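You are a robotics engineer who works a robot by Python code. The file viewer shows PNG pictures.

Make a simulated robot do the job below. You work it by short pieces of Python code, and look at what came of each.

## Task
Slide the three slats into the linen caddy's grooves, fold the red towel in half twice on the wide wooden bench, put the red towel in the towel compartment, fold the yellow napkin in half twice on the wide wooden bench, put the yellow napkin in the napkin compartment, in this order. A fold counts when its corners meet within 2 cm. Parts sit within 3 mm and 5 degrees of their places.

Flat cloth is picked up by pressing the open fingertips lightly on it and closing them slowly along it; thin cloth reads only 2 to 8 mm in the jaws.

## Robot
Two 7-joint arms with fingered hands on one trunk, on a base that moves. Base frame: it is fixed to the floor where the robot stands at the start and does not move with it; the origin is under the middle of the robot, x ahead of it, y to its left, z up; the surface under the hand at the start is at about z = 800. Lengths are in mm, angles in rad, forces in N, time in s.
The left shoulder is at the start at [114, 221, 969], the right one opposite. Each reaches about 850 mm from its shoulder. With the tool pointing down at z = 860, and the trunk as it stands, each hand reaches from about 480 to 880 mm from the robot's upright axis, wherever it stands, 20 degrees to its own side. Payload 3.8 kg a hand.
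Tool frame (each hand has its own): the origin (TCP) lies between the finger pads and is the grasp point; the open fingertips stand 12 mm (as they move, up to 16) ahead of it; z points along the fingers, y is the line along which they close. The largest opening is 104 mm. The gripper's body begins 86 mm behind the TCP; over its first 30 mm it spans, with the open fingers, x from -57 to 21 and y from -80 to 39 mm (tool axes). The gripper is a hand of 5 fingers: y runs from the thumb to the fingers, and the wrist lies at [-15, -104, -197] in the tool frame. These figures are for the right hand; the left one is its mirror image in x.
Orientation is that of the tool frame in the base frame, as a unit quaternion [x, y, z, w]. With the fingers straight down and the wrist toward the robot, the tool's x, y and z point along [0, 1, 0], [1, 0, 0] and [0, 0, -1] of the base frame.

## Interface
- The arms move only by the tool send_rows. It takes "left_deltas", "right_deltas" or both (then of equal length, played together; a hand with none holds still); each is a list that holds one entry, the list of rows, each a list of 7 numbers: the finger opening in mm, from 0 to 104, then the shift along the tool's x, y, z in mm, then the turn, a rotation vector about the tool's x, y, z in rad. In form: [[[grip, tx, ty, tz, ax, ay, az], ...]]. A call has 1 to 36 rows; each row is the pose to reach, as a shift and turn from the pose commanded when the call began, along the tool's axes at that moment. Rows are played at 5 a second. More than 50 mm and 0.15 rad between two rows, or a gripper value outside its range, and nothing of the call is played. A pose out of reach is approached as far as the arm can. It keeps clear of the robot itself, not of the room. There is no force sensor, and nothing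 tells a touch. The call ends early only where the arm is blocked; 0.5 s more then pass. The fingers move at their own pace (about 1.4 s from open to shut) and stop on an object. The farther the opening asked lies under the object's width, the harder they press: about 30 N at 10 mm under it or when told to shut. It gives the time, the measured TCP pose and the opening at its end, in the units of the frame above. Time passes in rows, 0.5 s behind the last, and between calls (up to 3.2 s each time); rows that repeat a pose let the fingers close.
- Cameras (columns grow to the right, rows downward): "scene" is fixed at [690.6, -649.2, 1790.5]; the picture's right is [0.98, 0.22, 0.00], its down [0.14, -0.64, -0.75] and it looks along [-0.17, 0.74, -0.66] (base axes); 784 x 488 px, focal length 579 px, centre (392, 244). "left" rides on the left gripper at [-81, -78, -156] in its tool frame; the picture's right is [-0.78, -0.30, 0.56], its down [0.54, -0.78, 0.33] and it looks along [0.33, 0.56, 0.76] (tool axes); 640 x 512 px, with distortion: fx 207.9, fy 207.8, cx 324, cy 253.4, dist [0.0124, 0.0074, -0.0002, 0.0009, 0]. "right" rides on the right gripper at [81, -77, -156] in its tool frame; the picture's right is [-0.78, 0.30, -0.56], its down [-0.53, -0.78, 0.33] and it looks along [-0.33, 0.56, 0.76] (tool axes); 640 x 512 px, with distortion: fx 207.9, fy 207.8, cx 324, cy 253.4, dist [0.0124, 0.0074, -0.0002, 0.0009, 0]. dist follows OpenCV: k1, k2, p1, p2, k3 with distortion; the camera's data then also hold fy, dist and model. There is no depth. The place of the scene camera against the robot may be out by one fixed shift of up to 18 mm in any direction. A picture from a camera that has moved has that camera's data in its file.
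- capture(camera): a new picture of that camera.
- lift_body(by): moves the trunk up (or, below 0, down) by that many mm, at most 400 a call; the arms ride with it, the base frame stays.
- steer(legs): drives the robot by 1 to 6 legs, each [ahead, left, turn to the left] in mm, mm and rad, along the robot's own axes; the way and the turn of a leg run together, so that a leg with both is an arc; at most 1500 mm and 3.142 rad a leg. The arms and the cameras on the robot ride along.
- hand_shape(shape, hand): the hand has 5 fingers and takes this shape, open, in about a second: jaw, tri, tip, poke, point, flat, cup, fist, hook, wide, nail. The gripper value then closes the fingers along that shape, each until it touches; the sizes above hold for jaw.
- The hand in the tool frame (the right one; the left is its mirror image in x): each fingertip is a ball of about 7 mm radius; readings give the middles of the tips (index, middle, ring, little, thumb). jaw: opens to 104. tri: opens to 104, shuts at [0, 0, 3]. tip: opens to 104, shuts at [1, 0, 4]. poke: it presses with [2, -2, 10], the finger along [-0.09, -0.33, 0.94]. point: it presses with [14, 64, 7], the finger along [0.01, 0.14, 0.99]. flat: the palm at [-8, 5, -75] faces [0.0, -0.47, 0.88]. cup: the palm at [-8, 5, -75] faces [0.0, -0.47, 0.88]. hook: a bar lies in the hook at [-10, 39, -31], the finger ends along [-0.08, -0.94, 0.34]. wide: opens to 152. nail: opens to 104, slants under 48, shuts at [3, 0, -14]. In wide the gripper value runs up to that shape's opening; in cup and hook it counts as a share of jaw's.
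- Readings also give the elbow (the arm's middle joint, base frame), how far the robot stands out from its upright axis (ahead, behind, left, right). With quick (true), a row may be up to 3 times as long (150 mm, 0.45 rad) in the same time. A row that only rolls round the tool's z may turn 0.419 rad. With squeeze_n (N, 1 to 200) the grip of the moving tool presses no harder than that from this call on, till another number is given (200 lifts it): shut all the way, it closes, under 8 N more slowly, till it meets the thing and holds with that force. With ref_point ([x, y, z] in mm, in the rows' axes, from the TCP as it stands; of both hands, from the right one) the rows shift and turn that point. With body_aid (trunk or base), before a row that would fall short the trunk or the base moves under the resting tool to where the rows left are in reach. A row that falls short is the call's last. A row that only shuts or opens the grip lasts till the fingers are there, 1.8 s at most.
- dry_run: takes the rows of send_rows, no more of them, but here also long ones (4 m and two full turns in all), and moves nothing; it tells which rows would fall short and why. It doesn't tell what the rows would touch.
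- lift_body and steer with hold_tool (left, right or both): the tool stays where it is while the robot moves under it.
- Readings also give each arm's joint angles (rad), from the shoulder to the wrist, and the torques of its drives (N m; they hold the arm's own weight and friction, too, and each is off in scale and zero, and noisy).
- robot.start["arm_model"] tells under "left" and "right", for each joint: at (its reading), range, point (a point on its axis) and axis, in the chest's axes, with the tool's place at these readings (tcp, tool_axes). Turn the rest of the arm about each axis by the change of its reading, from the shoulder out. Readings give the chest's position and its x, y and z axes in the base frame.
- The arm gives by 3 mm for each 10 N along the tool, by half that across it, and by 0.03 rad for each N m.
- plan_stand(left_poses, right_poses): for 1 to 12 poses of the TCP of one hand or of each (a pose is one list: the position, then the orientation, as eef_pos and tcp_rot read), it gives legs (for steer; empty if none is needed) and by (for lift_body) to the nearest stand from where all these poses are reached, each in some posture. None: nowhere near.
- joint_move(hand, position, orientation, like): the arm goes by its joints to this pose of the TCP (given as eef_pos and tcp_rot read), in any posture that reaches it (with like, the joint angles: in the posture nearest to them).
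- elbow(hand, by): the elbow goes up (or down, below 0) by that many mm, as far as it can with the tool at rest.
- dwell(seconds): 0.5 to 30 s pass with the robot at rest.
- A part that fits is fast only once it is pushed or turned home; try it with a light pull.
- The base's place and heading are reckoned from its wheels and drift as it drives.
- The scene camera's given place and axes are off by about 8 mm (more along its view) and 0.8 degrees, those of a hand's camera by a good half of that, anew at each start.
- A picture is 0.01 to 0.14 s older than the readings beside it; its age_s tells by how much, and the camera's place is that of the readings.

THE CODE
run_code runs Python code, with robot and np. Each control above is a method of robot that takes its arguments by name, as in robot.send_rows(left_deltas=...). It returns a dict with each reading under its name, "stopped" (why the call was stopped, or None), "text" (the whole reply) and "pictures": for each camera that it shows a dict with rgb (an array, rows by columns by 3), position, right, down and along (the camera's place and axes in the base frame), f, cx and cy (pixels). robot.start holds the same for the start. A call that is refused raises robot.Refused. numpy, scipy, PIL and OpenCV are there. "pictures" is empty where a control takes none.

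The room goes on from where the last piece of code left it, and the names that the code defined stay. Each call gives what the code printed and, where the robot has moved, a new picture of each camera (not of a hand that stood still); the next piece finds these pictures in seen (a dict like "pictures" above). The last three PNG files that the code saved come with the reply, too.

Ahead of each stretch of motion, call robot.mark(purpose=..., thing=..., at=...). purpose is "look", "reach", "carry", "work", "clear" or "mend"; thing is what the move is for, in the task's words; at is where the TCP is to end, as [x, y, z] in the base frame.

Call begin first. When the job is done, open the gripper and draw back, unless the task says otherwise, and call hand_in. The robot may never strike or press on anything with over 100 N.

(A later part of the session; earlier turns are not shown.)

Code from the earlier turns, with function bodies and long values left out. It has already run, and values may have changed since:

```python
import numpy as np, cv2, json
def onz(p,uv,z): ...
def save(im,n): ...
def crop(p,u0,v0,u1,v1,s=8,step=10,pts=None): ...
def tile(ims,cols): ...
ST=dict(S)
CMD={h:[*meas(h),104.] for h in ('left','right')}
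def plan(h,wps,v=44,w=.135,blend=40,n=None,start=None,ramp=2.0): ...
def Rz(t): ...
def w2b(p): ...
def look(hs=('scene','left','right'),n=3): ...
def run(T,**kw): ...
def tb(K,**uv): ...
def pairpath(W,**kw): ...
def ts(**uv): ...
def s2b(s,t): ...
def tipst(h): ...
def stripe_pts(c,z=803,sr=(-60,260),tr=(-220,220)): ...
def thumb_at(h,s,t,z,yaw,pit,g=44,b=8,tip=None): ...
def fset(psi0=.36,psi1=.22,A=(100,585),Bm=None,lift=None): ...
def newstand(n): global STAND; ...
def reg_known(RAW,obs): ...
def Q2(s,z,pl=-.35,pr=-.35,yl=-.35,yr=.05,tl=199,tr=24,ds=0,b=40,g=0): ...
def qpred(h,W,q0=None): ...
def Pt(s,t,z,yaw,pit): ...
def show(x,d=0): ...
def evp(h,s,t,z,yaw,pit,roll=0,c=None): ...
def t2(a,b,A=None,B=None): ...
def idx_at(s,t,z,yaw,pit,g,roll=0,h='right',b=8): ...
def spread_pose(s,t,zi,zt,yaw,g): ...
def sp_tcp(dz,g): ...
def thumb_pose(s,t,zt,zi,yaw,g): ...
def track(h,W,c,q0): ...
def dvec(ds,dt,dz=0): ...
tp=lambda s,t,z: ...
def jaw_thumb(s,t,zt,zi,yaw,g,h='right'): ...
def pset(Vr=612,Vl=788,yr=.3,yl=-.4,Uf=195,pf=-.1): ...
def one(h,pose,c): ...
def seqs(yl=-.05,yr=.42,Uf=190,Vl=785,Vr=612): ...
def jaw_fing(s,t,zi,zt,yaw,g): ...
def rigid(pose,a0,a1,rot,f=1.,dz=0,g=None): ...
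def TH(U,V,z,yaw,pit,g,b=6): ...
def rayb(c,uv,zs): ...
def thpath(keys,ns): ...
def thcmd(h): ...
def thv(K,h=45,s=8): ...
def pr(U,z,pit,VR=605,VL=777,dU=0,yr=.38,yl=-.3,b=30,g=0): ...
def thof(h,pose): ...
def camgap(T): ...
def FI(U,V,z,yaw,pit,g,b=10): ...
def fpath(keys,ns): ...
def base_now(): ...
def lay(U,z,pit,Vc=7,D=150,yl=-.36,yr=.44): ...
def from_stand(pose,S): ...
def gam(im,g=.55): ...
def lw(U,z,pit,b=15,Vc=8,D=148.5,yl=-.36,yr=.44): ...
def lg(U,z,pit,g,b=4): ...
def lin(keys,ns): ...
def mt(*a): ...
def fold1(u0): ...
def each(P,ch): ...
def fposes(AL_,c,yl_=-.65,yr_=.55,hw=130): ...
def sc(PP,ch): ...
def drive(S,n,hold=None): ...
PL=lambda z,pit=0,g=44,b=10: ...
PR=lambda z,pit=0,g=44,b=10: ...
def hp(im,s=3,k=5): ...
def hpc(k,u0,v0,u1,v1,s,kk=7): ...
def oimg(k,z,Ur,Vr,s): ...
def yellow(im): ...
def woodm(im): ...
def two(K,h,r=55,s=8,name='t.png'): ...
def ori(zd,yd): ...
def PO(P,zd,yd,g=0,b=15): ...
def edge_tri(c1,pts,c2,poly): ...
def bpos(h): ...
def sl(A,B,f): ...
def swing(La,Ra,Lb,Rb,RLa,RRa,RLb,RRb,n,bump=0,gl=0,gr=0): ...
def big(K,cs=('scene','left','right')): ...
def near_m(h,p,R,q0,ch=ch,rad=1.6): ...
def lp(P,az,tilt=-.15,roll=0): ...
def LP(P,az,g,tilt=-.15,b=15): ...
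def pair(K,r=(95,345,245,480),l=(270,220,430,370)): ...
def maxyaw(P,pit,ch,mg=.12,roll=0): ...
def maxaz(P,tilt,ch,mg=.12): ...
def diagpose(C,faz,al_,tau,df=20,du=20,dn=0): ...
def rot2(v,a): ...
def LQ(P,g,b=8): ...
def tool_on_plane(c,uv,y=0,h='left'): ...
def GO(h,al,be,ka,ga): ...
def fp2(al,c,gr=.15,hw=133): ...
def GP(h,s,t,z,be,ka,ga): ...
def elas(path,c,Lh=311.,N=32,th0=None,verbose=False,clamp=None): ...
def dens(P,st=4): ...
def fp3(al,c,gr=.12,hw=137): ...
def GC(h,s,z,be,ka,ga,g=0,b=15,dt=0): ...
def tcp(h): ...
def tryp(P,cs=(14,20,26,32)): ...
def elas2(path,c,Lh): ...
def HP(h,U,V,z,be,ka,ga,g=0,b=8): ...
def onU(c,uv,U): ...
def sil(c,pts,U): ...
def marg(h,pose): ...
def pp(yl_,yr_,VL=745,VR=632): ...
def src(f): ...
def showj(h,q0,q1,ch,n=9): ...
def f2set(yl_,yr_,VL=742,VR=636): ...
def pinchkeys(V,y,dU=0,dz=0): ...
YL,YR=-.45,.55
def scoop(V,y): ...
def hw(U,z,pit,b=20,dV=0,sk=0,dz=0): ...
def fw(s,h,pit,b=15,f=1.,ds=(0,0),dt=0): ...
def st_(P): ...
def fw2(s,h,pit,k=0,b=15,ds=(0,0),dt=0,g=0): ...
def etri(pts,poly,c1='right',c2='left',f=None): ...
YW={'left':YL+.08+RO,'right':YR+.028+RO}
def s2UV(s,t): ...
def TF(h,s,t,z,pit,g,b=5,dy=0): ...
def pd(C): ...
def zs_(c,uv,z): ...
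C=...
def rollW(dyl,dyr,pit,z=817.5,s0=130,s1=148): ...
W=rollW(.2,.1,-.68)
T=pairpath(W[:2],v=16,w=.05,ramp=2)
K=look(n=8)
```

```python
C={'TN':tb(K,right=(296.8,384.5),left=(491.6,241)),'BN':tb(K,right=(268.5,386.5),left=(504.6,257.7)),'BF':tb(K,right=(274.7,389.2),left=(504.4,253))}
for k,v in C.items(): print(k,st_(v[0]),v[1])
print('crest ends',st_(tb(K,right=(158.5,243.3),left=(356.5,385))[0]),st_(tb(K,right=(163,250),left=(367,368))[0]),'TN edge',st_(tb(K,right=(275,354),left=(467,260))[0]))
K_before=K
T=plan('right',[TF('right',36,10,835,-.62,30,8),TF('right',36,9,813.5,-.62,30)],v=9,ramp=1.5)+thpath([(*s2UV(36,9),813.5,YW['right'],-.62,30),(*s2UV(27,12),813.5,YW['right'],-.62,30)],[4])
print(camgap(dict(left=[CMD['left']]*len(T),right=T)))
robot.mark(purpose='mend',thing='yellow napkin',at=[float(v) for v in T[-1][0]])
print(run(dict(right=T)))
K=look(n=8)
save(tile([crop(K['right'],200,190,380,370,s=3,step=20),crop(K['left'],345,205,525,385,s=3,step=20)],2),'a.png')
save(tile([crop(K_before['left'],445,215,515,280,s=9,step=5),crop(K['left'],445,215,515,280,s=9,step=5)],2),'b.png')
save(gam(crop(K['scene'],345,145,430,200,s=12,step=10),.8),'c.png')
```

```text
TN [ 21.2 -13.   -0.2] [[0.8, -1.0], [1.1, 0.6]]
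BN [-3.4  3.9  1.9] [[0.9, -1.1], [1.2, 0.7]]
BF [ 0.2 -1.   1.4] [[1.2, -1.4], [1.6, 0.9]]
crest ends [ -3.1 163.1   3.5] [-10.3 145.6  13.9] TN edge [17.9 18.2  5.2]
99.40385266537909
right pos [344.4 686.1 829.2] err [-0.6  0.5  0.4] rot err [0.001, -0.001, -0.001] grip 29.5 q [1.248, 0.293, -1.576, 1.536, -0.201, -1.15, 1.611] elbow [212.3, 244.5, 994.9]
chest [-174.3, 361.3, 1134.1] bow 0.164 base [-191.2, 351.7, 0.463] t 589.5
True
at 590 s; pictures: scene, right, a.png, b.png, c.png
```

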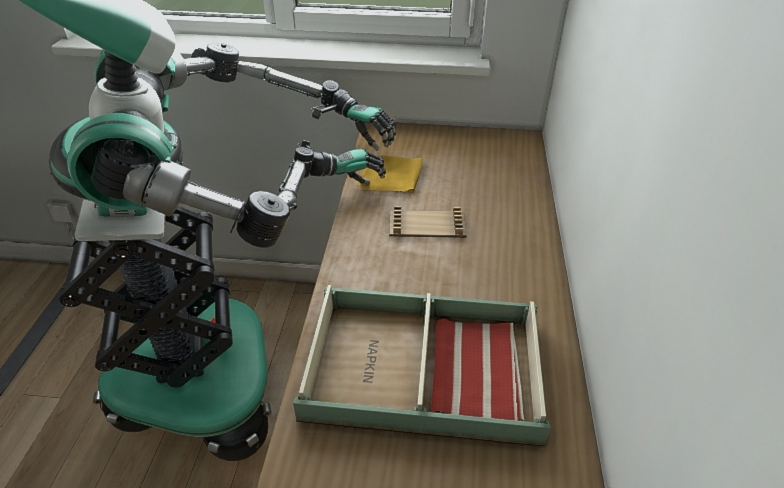

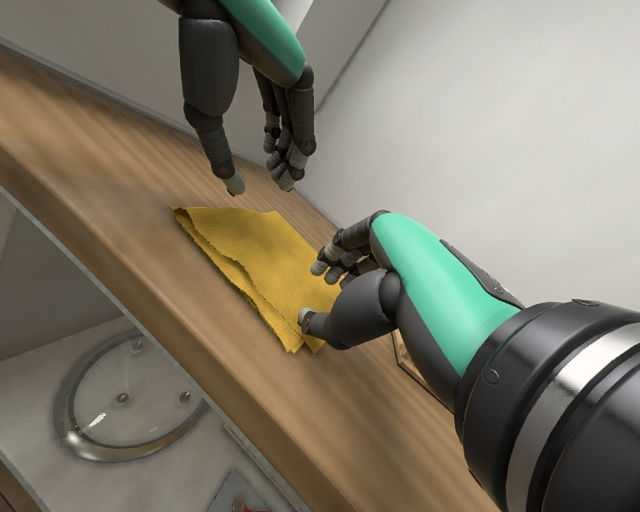

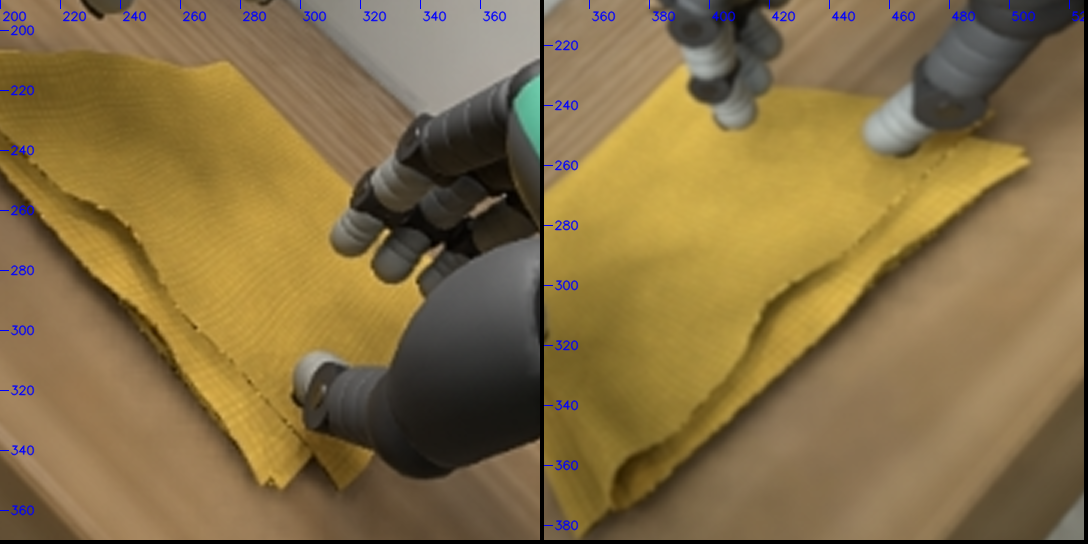

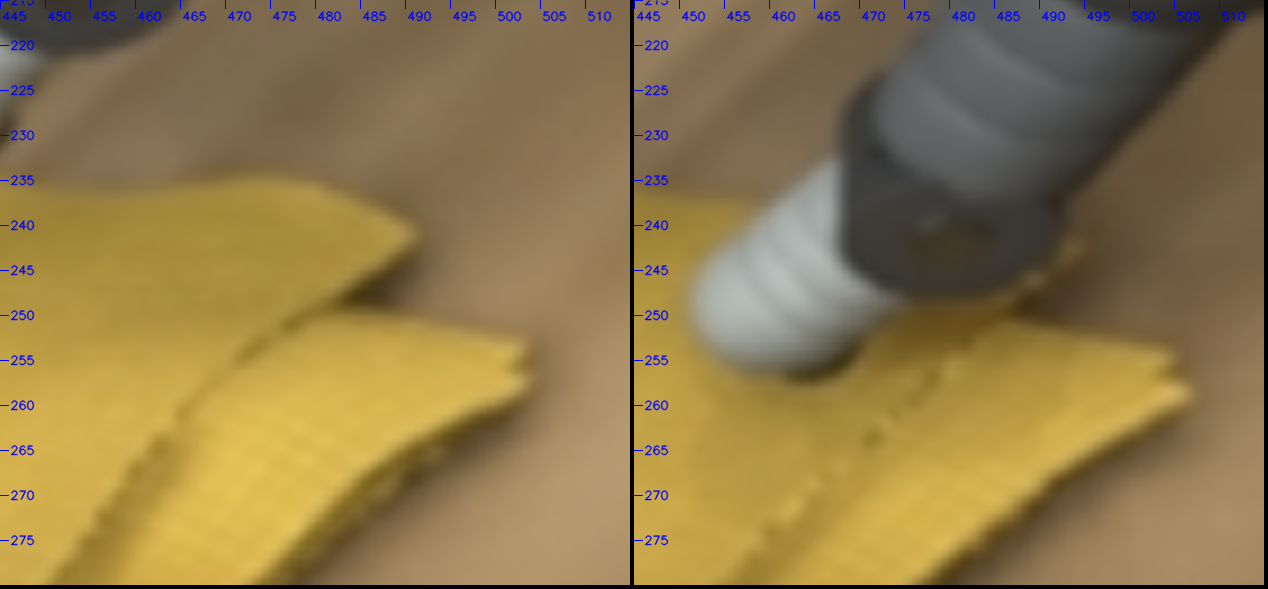

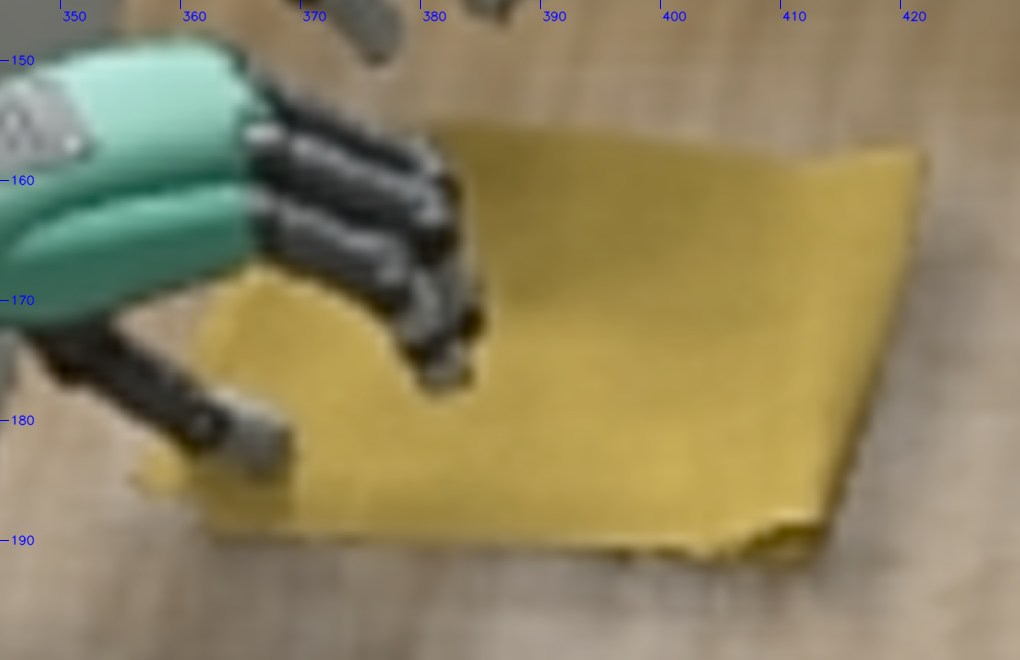

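```python
TLp=plan('left',[TF('left',12,127,836,-.62,30,8),TF('left',12,127,818.3,-.62,30)],v=9,ramp=1.5)
TL2=thpath([(*s2UV(12,127),818.3,YW['left'],-.62,30),(*s2UV(14,143),818.3,YW['left'],-.62,30)],[7])
TR2=thpath([(*s2UV(27,12),813.5,YW['right'],-.62,30),(*s2UV(19,20),813.2,YW['right'],-.62,30)],[7])
T={'left':TLp+TL2+[TL2[-1]],'right':[tuple(CMD['right'])]*len(TLp)+TR2+[TR2[-1]]}
up=pairpath
for h,(s,t) in (('left',(14,143)),('right',(19,20))):
    T[h]+=plan(h,[TF(h,s,t,838,-.62,30,8),TF(h,26,140 if h=='left' else 20,852,-.62,30)],start=T[h][-1],n=5)
print(camgap(T),len(T['left']))
robot.mark(purpose='mend',thing='yellow napkin',at=[float(v) for v in TL2[-1][0]])
print(run(T))
K=look(n=8)
save(tile([crop(K['right'],140,220,340,420,s=3,step=20),crop(K['left'],330,205,530,405,s=3,step=20)],2),'a.png')
save(tile([crop(K['right'],245,355,305,405,s=11,step=5),crop(K['left'],465,230,525,280,s=11,step=5)],2),'b.png')
save(gam(crop(K['scene'],345,145,430,200,s=12,step=10),.8),'c.png')
```

```text
96.76024231442555 19
left pos [345.2 798.5 867.2] err [-1.7 -0.  -0.1] rot err [-0.004, 0.0, 0.003] grip 29.3 q [1.353, 0.862, -1.459, 1.283, -0.4, 0.401, 1.672] elbow [-149.2, 845.1, 1052.6]
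right pos [343.1 693.8 866.2] err [-1.   0.2 -1.1] rot err [0.003, -0.002, -0.001] grip 29.5 q [1.302, 0.286, -1.539, 1.578, -0.126, -1.19, 1.548] elbow [219.4, 249.5, 1006.5]
chest [-174.4, 361.3, 1133.9] bow 0.164 base [-191.2, 351.7, 0.463] t 593.7
True
at 594 s; pictures: scene, right, a.png, b.png, c.png
```

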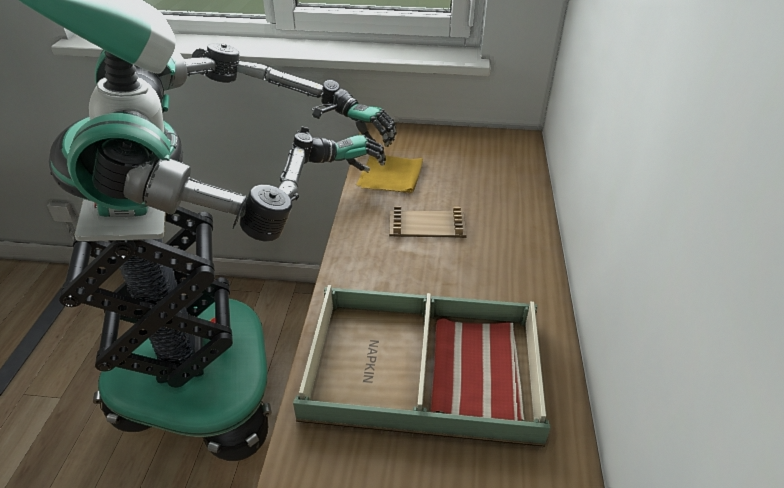

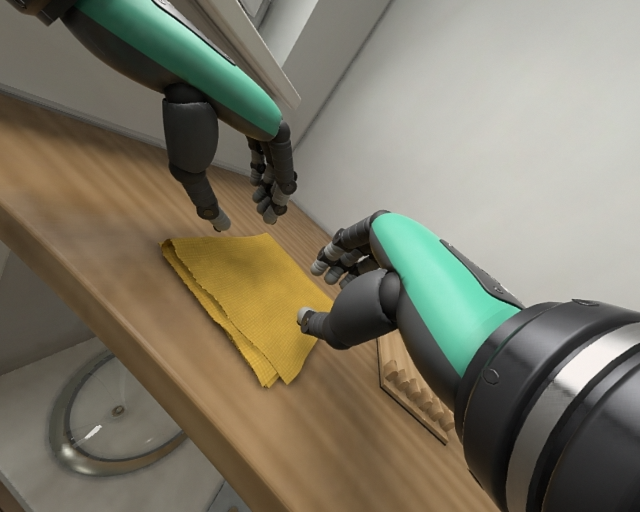

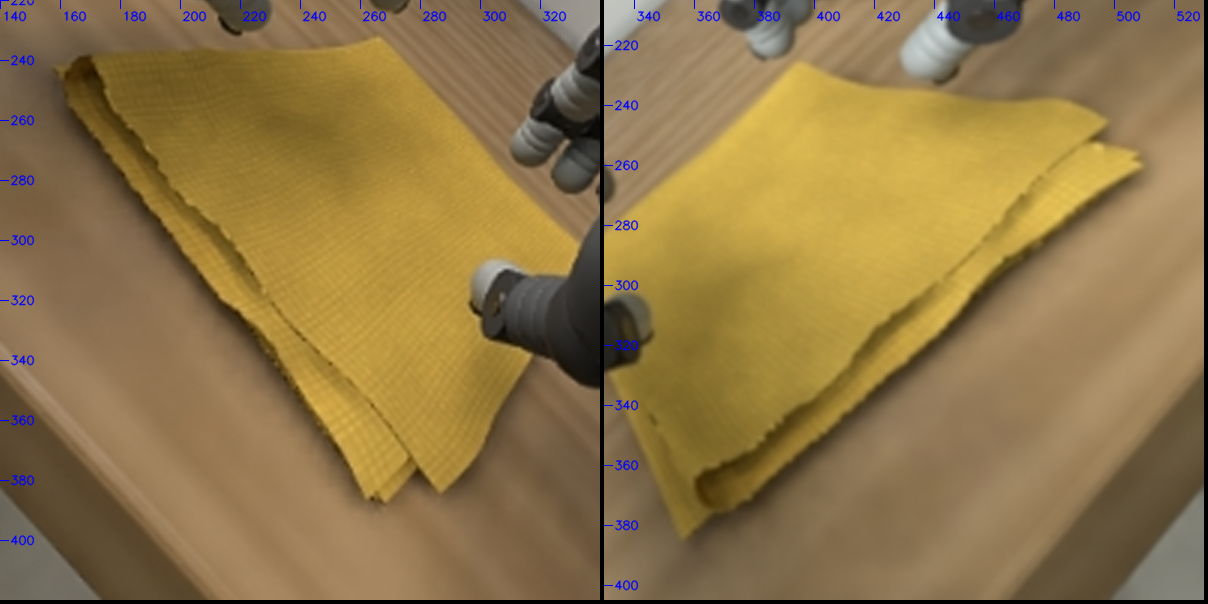

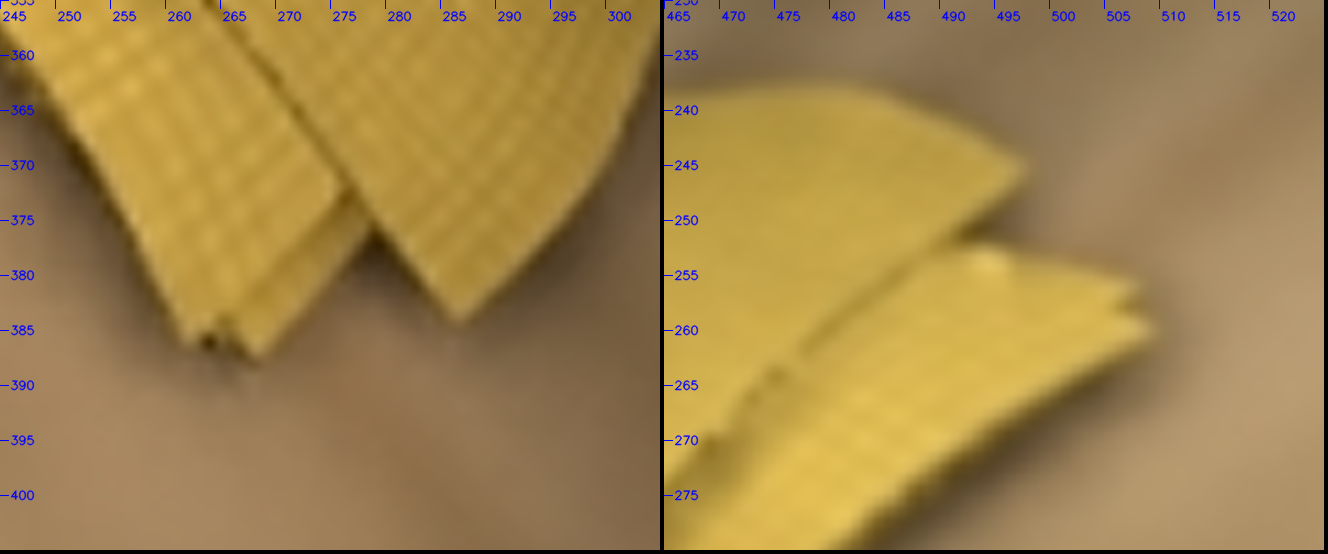

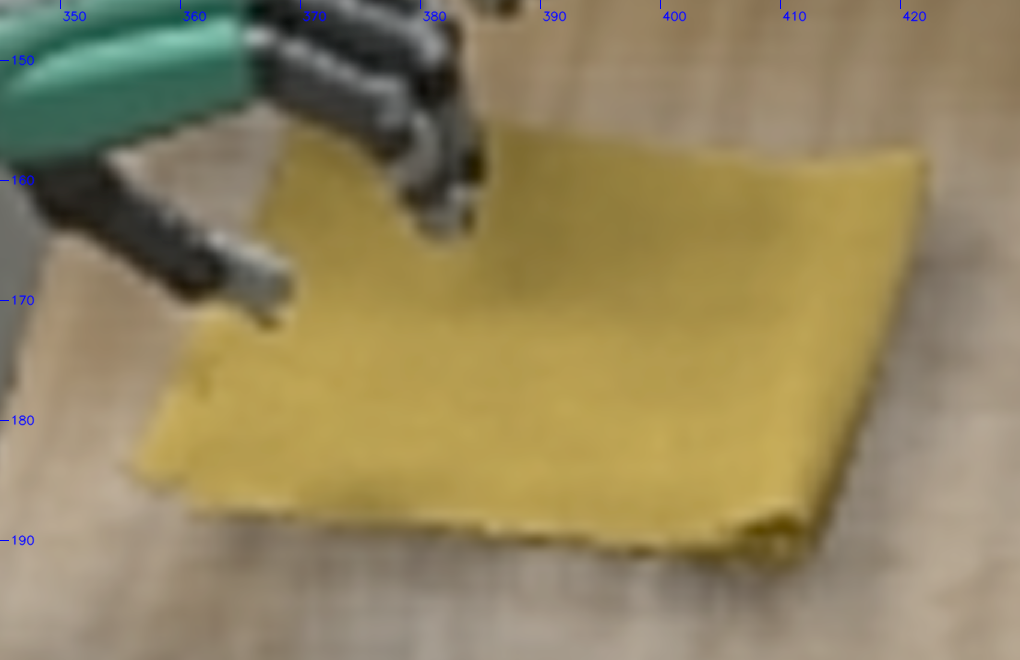

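```python
C={'TN':tb(K,right=(286.7,384.8),left=(498.3,245.3)),'BN':tb(K,right=(262,386.8),left=(509.8,260)),'BF':tb(K,right=(268.5,388.4),left=(508.6,255.7))}
for k,v in C.items(): print(k,st_(v[0]),v[1])
pd({k:v[0] for k,v in C.items()})
print('crest ends',st_(tb(K,right=(157.7,242),left=(356.5,386))[0]),st_(tb(K,right=(164,241),left=(360.3,367))[0]))
for n,uv,z in (('TN',(286.7,384.8),802),('BN',(262,386.8),804),('BF',(268.5,388.4),802)): print(n,zs_('right',uv,z))
print(w2b(K['right']['position']),w2b(K['left']['position']))
```

```text
TN [13.8 -7.  -0.9] [[0.6, -0.7], [0.7, 0.4]]
BN [-5.8  6.6  0.1] [[0.7, -0.8], [0.9, 0.5]]
BF [-1.7  2.2 -0.6] [[0.8, -0.9], [1.0, 0.5]]
{'TN-BN': 24.0, 'TN-BF': 18.0, 'BN-BF': 6.1}
crest ends [  0.5 167.4   0. ] [ -6.6 152.1  16.6]
TN [10.2, -6.6]
BN [-9.9, 6.7]
BF [-4.8, 2.3]
[-91.49 649.16 947.72] [-85.   755.01 947.68]
at 594 s; pictures: none, as the robot has not moved
```

```python
save(crop(K['right'],255,315,335,395,s=11,step=5),'a.png')
for uv in [(268.5,388.4),(274,381.5),(279,375)]: print('BF',zs_('right',uv,802))
for uv in [(286.7,384.8),(293,379),(298,373),(302,364),(305,356),(310,348),(316,340)]: print('TN',zs_('right',uv,802),zs_('right',uv,806))
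for uv in [(498.3,245.3),(491,241),(483,238),(470,238.5),(455,237),(440,235),(420,233)]: print('TN L',zs_('left',uv,802),zs_('left',uv,806))
etri([(293,379),(298,373),(302,364),(305,356),(310,348),(316,340)],[(498.3,245.3),(491,241),(483,238),(470,238.5),(455,237),(440,235),(420,233)])
```

```text
BF [-4.8, 2.3]
BF [2.7, 2.6]
BF [10.3, 3.0]
TN [10.2, -6.6] [6.3, -6.2]
TN [19.0, -7.8] [14.9, -7.3]
TN [27.6, -8.2] [23.3, -7.6]
TN [38.7, -6.1] [34.0, -5.6]
TN [49.0, -3.6] [44.1, -3.2]
TN [62.9, -2.5] [57.6, -2.1]
TN [80.2, -2.0] [74.5, -1.6]
TN L [11.8, -4.9] [7.7, -1.6]
TN L [21.0, -8.4] [16.7, -5.0]
TN L [30.5, -10.5] [25.9, -7.0]
TN L [41.8, -7.2] [37.0, -3.8]
TN L [59.3, -5.8] [54.0, -2.4]
TN L [80.7, -4.9] [74.7, -1.5]
TN L [114.7, -2.1] [107.8, 1.1]
(293, 379) [492.5 241.9] [19.3 -7.8  1.8]
(298, 373) [485.2 238.8] [25.1 -7.8  4.4]
(302, 364) [473.3 238.4] [35.5 -5.8  4.7]
(305, 356) [463.4 237.8] [44.1 -3.2  6. ]
(310, 348) [452.2 236.6] [57.3 -2.1  6.3]
(316, 340) [440.3 235. ] [74.5 -1.6  5.9]
at 594 s; pictures: a.png
```

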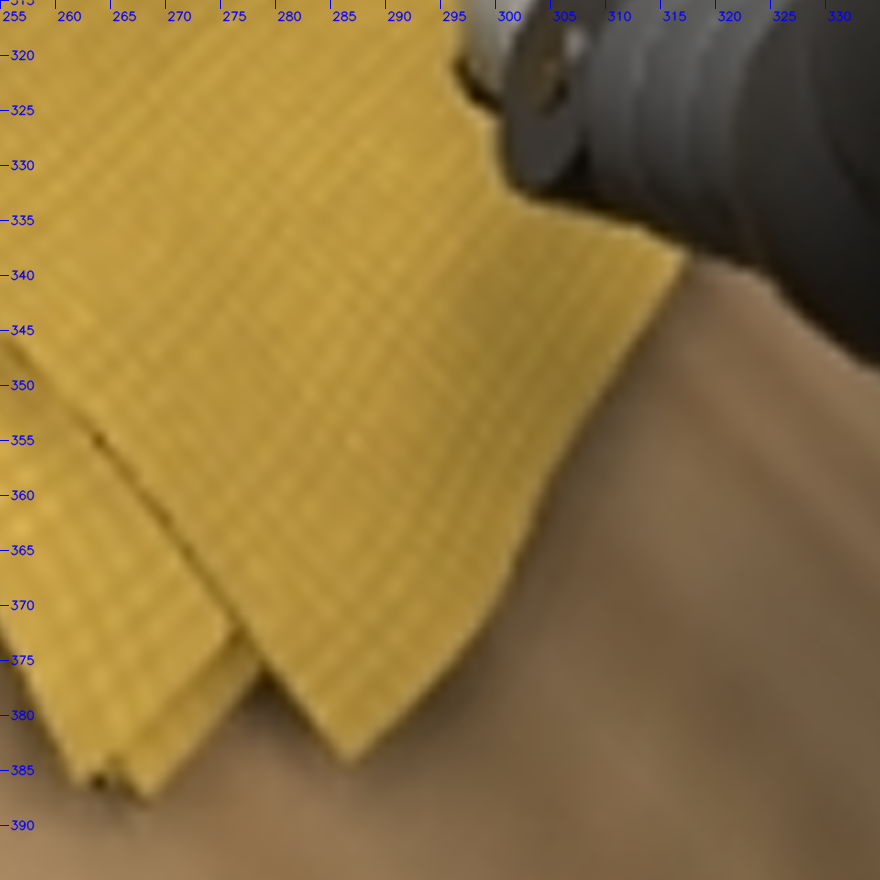

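```python
y=YW['right']
T=plan('right',[TF('right',23,-4.5,826,-.62,30,8),TF('right',23,-4.5,807.2,-.62,30)],v=9,ramp=2)
T+=[T[-1]]+thpath([(*s2UV(23,-4.5),807.2,y,-.62,30),(*s2UV(9.5,-3.8),807.2,y,-.62,30)],[6]);T+=[T[-1]]
T+=plan('right',[TF('right',9.5,-3.8,832,-.62,30,8),TF('right',26,20,852,-.62,30)],start=T[-1],n=6)
robot.mark(purpose='mend',thing='yellow napkin',at=[float(v) for v in TF('right',9.5,-3.8,807.2,-.62,30)[0]])
print(run(dict(right=T)))
def shots():
    global K
    K=look(n=8)
    save(tile([crop(K['right'],140,220,340,420,s=3,step=20),crop(K['left'],330,205,530,405,s=3,step=20)],2),'a.png')
    save(tile([crop(K['right'],240,360,300,410,s=11,step=5),crop(K['left'],470,230,530,280,s=11,step=5)],2),'b.png')
    save(gam(crop(K['scene'],345,145,430,200,s=12,step=10),.8),'c.png')
shots()
```

```text
right pos [343.3 692.7 868.1] err [-0.8 -0.9  0.8] rot err [0.001, -0.001, -0.001] grip 29.7 q [1.3, 0.288, -1.534, 1.578, -0.122, -1.19, 1.541] elbow [220.1, 250.0, 1006.2]
chest [-173.3, 361.4, 1133.3] bow 0.164 base [-191.2, 351.7, 0.463] t 598.6
True
at 599 s; pictures: scene, a.png, b.png, c.png
```

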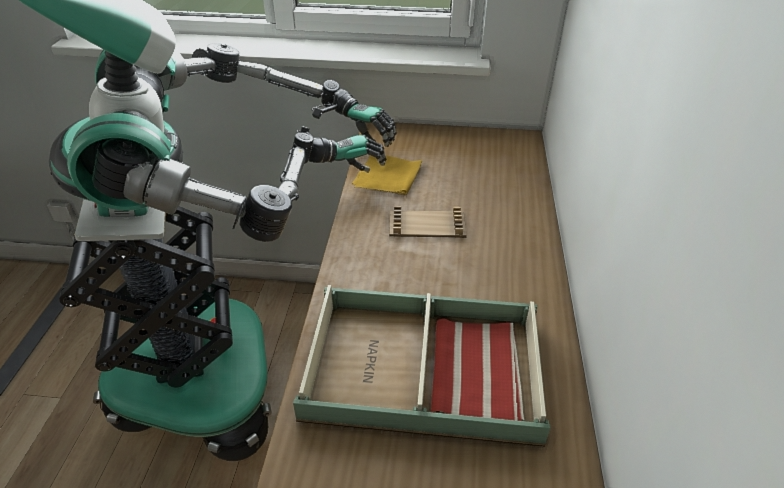

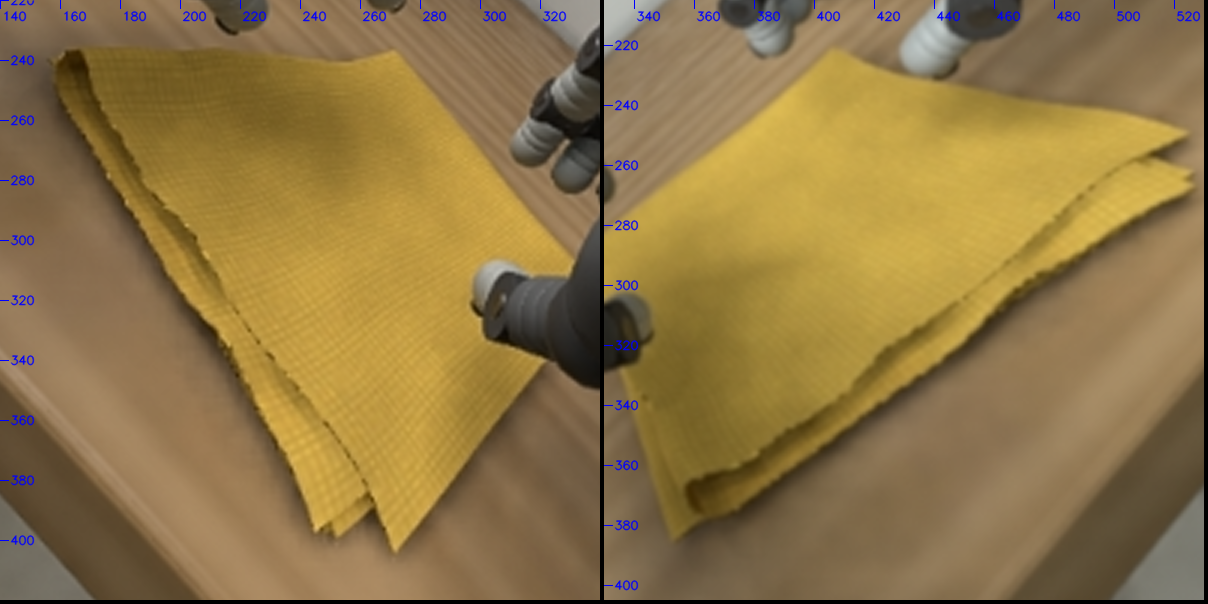

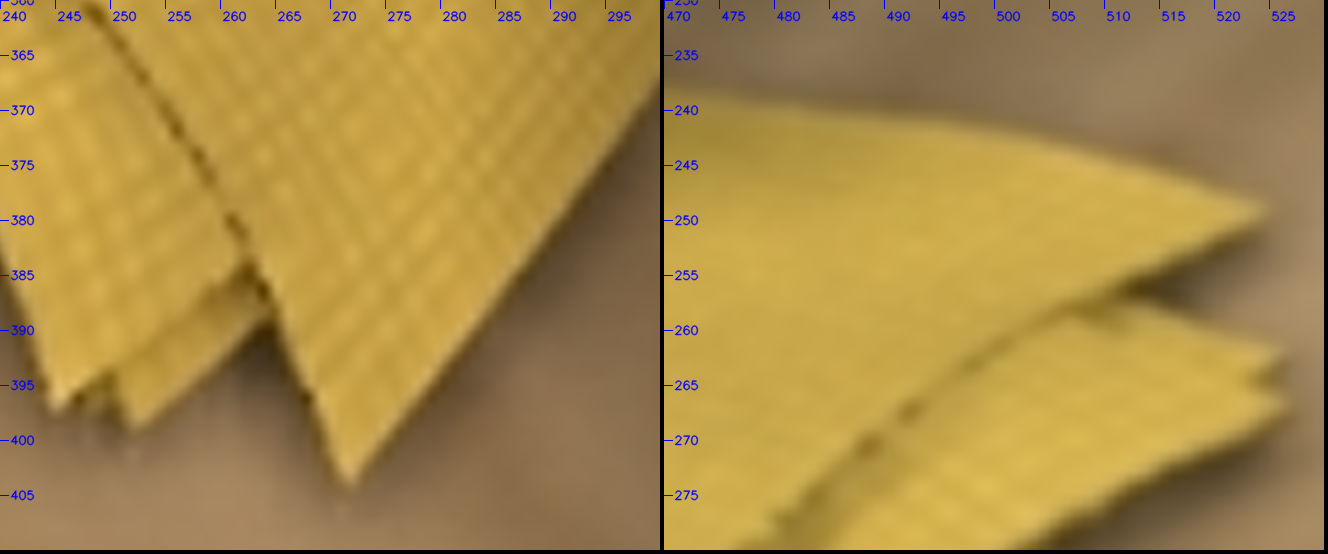

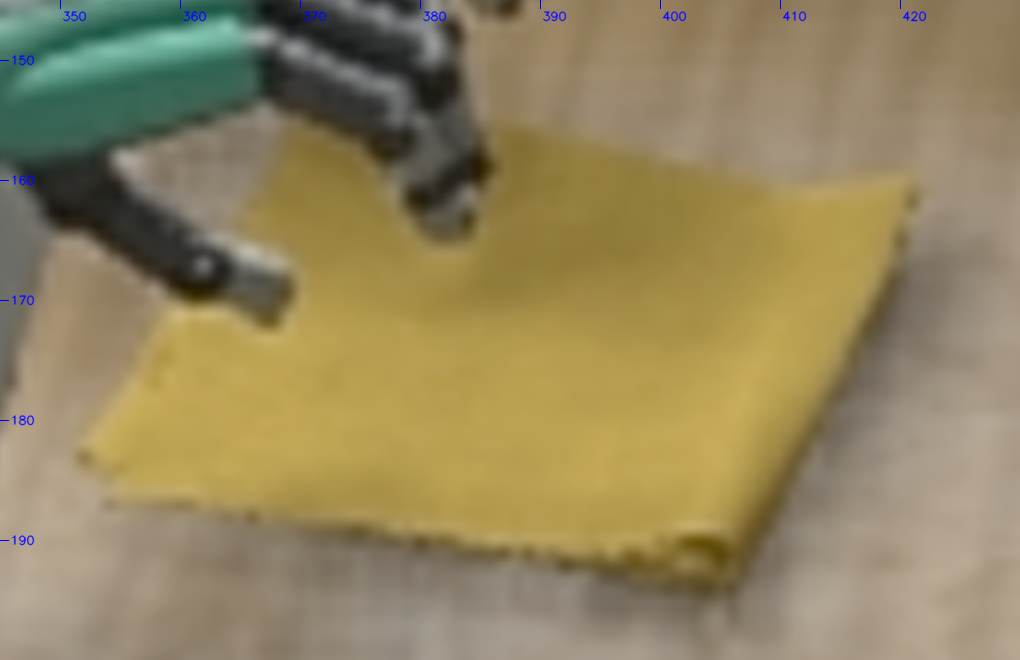

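```python
C={'TN':tb(K,right=(271.7,404.8),left=(525.2,249)),'BN':tb(K,right=(244.7,397.8),left=(527.3,266.7)),'BF':tb(K,right=(252.3,399.6),left=(526.7,261.7))}
for k,v in C.items(): print(k,st_(v[0]),v[0],v[1])
pd({k:v[0] for k,v in C.items()})
print('crest ends',tb(K,right=(155.5,238.5),left=(352.5,386))[0],tb(K,right=(160,239),left=(357,371))[0])
print([rayb('scene',uv,[811])[0] for uv in [(406.5,193),(412,180),(417,170),(421.8,160.5)]])
save(tile([crop(K['right'],145,222,205,272,s=11,step=5),crop(K['left'],335,350,395,400,s=11,step=5)],2),'a.png')
save(gam(crop(K['scene'],385,178,415,202,s=30,step=5),.8),'b.png')
```

```text
TN [-5.9 -8.  -1. ] [ 29.2 615.8 799. ] [[0.3, -0.4], [0.5, 0.2]]
BN [-19.8   9.6   0.7] [ 17.5 634.9 800.7] [[0.7, -0.8], [0.9, 0.4]]
BF [-16.1   5.    0.3] [ 20.6 629.9 800.3] [[0.5, -0.6], [0.7, 0.3]]
{'TN-BN': 22.5, 'TN-BF': 16.6, 'BN-BF': 5.9}
crest ends [ 55.9 791.1 803.6] [ 48.3 778.8 816.1]
[[182.0, 592.0, 811.0], [192.0, 657.0, 811.0], [203.0, 710.0, 811.0], [213.0, 762.0, 811.0]]
at 599 s; pictures: a.png, b.png
```

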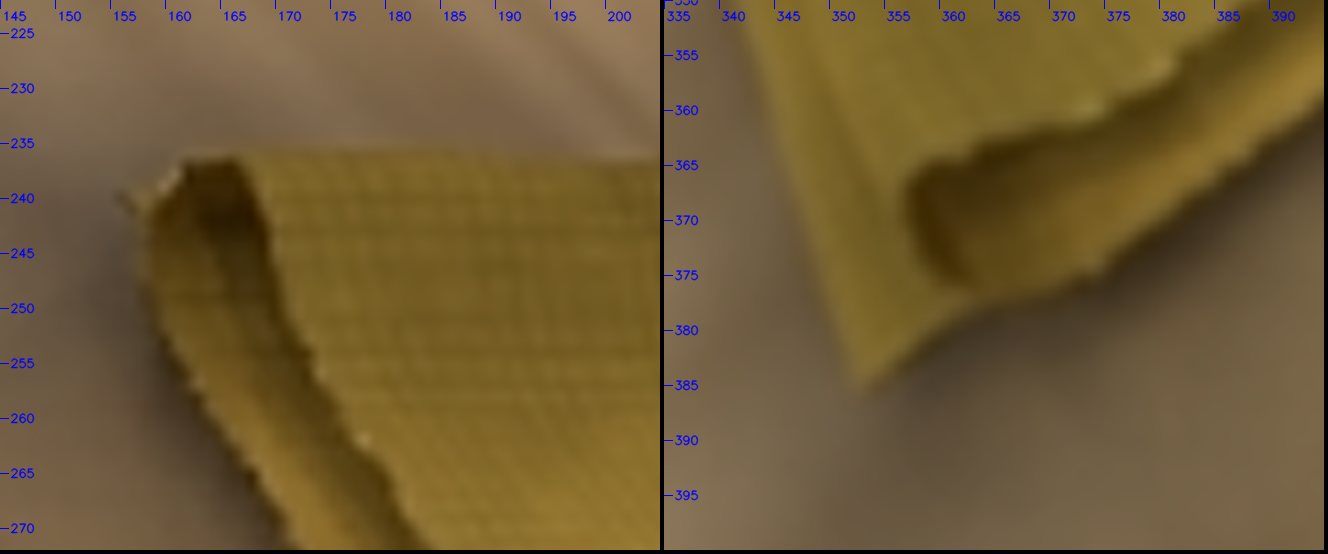

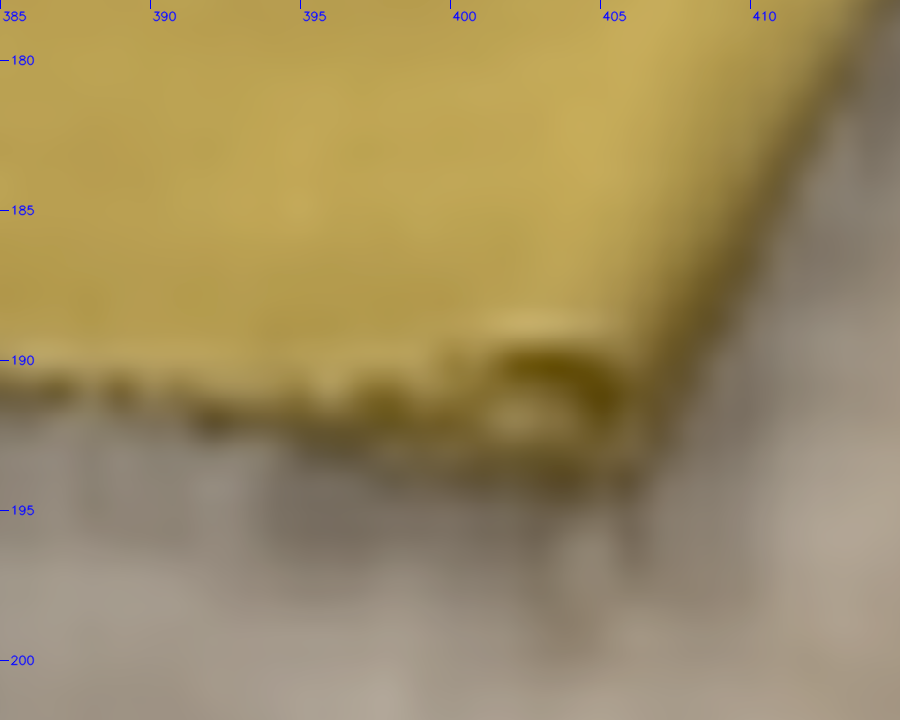

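```python
def TU(h,U,V,z,b=5,g=30,pit=-.62,dy=0): return TH(U,V,z,YW[h]+dy,pit,g,b)
TR=plan('right',[TU('right',22.5,642,835,10),TU('right',22.5,642,810.8)],v=10,ramp=2)
TL=plan('left',[TU('left',57,755,838,8),TU('left',57,755,819)],n=len(TR))
st=thpath([(57,755,819,YW['left'],-.62,30),(59.3,765.5,817.5,YW['left'],-.62,30),(61,773.5,814,YW['left'],-.62,30),(61.3,775,812,YW['left'],-.62,30)],[4,4,2])
TL+=st+[st[-1]]*3;TR+=[TR[-1]]*(len(TL)-len(TR))
TL+=plan('left',[TU('left',61.3,775,840,8),TF('left',26,140,852,-.62,30)],start=TL[-1],n=6)
TR+=plan('right',[TU('right',22.5,642,836,8),TF('right',20,20,852,-.62,30)],start=TR[-1],n=6)
T=dict(left=TL,right=TR);print(camgap(T),len(TL))
robot.mark(purpose='mend',thing='yellow napkin',at=[float(v) for v in st[-1][0]])
print(run(T));shots()
```

```text
98.81292508395876 28
left pos [346.3 798.7 864.7] err [-0.6  0.2 -2.6] rot err [-0.004, -0.001, 0.006] grip 29.3 q [1.344, 0.855, -1.45, 1.272, -0.403, 0.405, 1.669] elbow [-147.3, 846.1, 1051.3]
right pos [335.3 695.1 868.4] err [-2.8  1.4  1.1] rot err [0.001, -0.001, -0.001] grip 30.5 q [1.292, 0.281, -1.531, 1.59, -0.129, -1.208, 1.536] elbow [217.6, 248.0, 1001.5]
chest [-173.4, 361.4, 1133.3] bow 0.164 base [-191.2, 351.7, 0.463] t 604.6
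True
at 605 s; pictures: scene, right, a.png, b.png, c.png
```

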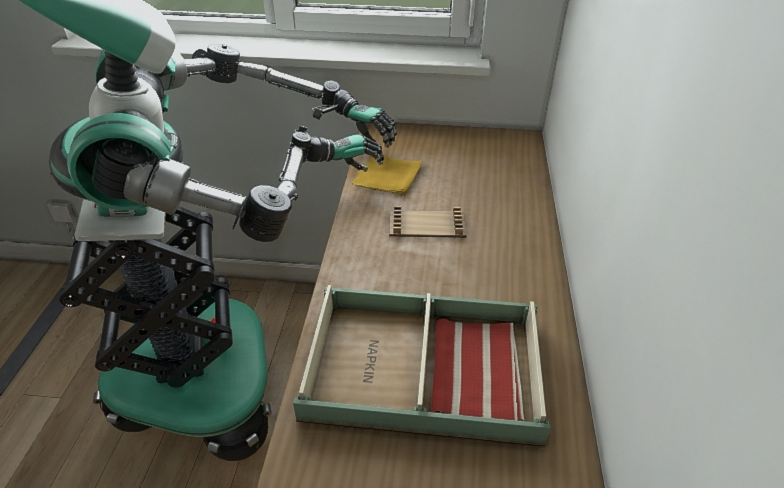

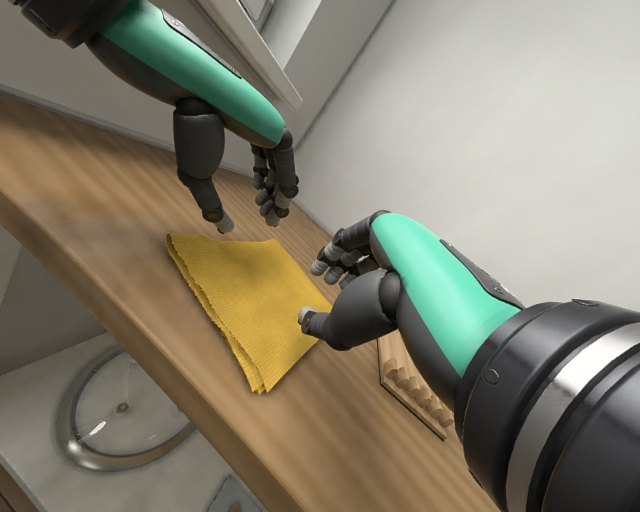

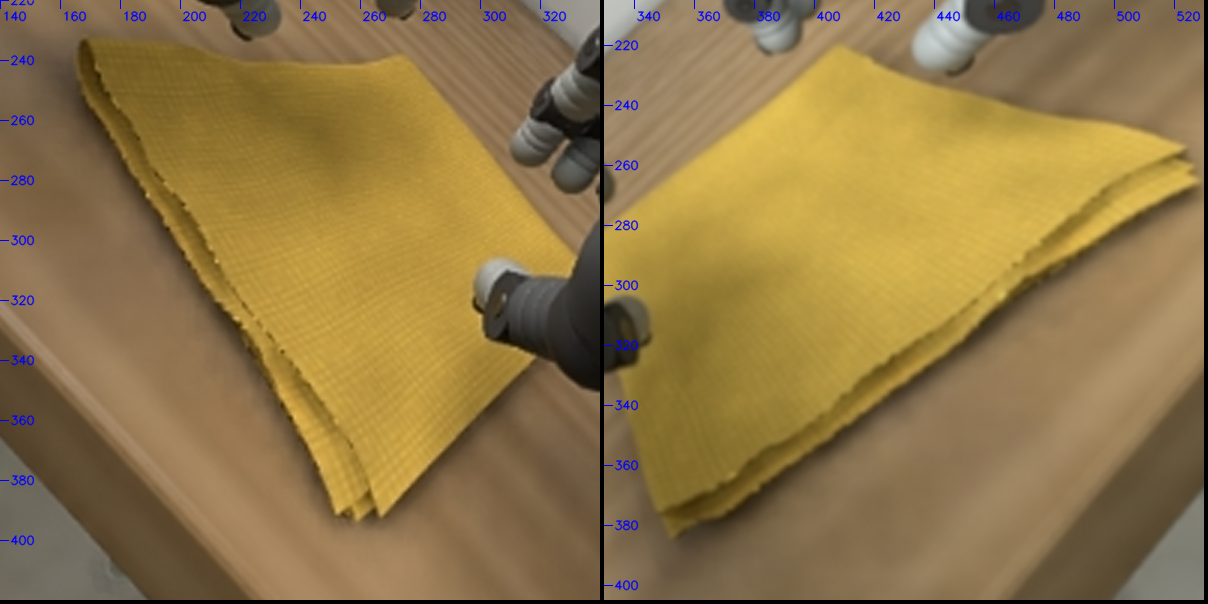

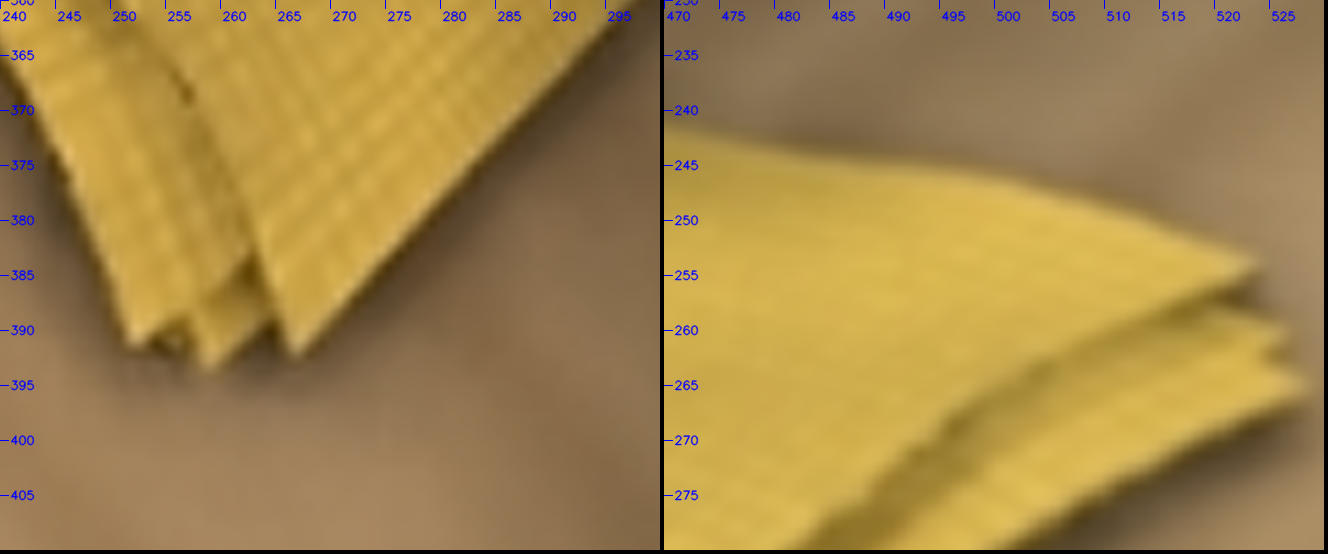

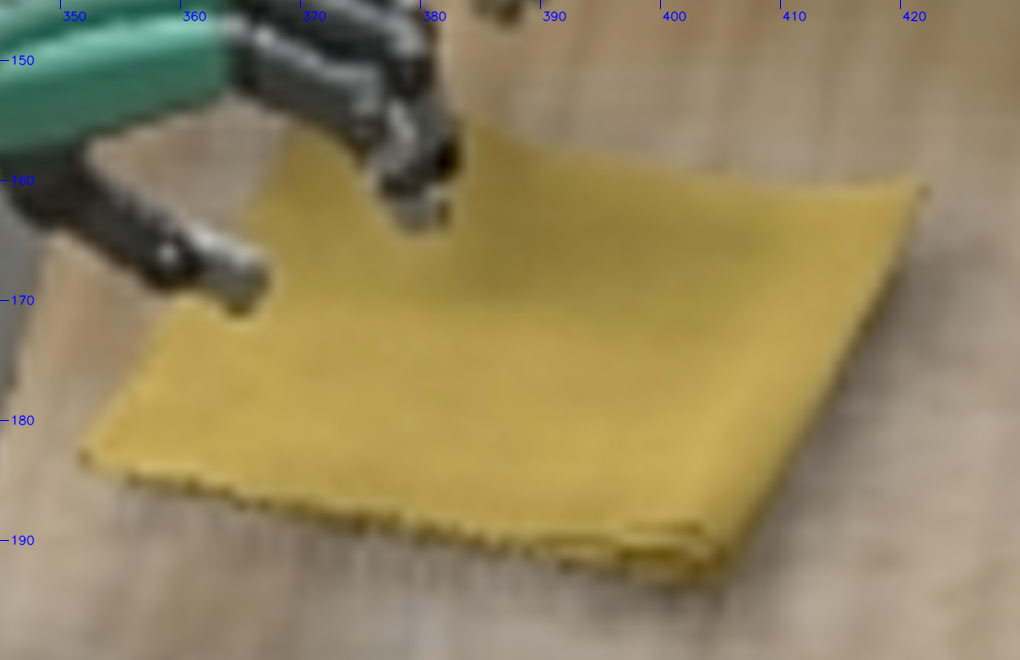

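```python
C={'TN':tb(K,right=(266.8,393),left=(524.5,254)),'BN':tb(K,right=(252,392),left=(528.8,265)),'BF':tb(K,right=(259,394.3),left=(527,260))}
for k,v in C.items(): print(k,v[0],v[1])
pd({k:v[0] for k,v in C.items()})
print('crest ends',tb(K,right=(165.5,240),left=(353,384.5))[0],tb(K,right=(168.5,233),left=(348,376.5))[0])
for uv in [(252,392),(243,370),(232,348),(218,328),(200,302),(183,277),(170,255)]: print('edge',w2b(onz(K['right'],uv,804)).round(1))
print([rayb('scene',uv,[811])[0] for uv in [(406.5,192),(412,180),(417,170),(422,160.5)]])
```

```text
TN [ 23.8 625.2 800.8] [[0.4, -0.5], [0.6, 0.3]]
BN [ 17.  634.4 799.7] [[0.4, -0.4], [0.5, 0.3]]
BF [ 20.7 629.1 798.6] [[0.7, -0.7], [0.9, 0.5]]
{'TN-BN': 11.5, 'TN-BF': 5.4, 'BN-BF': 6.6}
crest ends [ 58.2 791.1 800.3] [ 54.6 788.4 812.4]
edge [ 13.3 634.9 804. ]
edge [ 19.6 649.8 804. ]
edge [ 25.5 667.5 804. ]
edge [ 28.8 686.9 804. ]
edge [ 33.7 714.  804. ]
edge [ 39.1 742.1 804. ]
edge [ 45.9 768.6 804. ]
[[181.0, 596.0, 811.0], [192.0, 657.0, 811.0], [203.0, 710.0, 811.0], [214.0, 762.0, 811.0]]
at 605 s; pictures: none, as the robot has not moved
```

```python
A0={'left':(86.6,757.6,811.5),'right':(61.1,645.5,811)};A1={'left':(8,750,811.5),'right':(8,635,811)};YF={'left':YL,'right':YR}
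T={}
for h in A0:
    T[h]=plan(h,[TU(h,*A0[h][:2],835,10),TU(h,*A0[h])],n=7);T[h]+=[T[h][-1]]
k=np.arange(14)+.5;vel=np.minimum(1,np.minimum(k,14-k)/2.5);u=np.cumsum(vel)/vel.sum()
m0=(np.array(A0['left'][:2])+A0['right'][:2])/2;m1=(np.array(A1['left'][:2])+A1['right'][:2])/2
for h in A0:
    r0=np.array(A0[h][:2])-m0
    for f in u:
        p=m0+(m1-m0)*f+Rz(.224*f)[:2,:2]@r0;T[h].append(TH(*p,A0[h][2],YW[h]+(YF[h]-YW[h])*f,-.62,30)[:3])
    T[h]+=[T[h][-1]];V=A1[h][1]
    T[h]+=plan(h,[TH(8,V,836,YF[h],-.62,30,10),TH(-62,V-(3 if h=='left' else 0),838,YF[h],-.68,60,20),TH(-66,V-(5 if h=='left' else 0),822,YF[h],-.72,70)],start=T[h][-1],n=9)
print(camgap(T),len(T['left']))
robot.mark(purpose='carry',thing='yellow napkin',at=[float(v) for v in T['right'][22][0]])
print(run(T))
K=look(n=8)
save(crop(K['right'],190,220,350,380,s=6,step=10),'a.png');save(crop(K['left'],310,200,490,380,s=6,step=10),'b.png');save(gam(crop(K['scene'],320,140,420,200,s=11,step=10),.8),'c.png')
```

```text
93.20010815341756 32
left pos [217.1 763.7 851.5] err [-0.4 -1.6 -0.6] rot err [0.004, -0.004, 0.004] grip 69.2 q [0.714, 1.23, -0.97, 1.829, -0.096, 0.248, 1.208] elbow [-286.8, 849.4, 1030.8]
right pos [223.5 686.2 853.2] err [-1.4  1.9  1.1] rot err [0.003, 0.002, 0.0] grip 69.6 q [1.19, 0.264, -1.665, 1.819, -0.377, -1.398, 1.627] elbow [198.0, 247.1, 976.8]
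chest [-173.6, 361.2, 1133.6] bow 0.163 base [-191.2, 351.7, 0.463] t 611.5
True
at 611 s; pictures: scene, right, left, a.png, b.png, c.png
```

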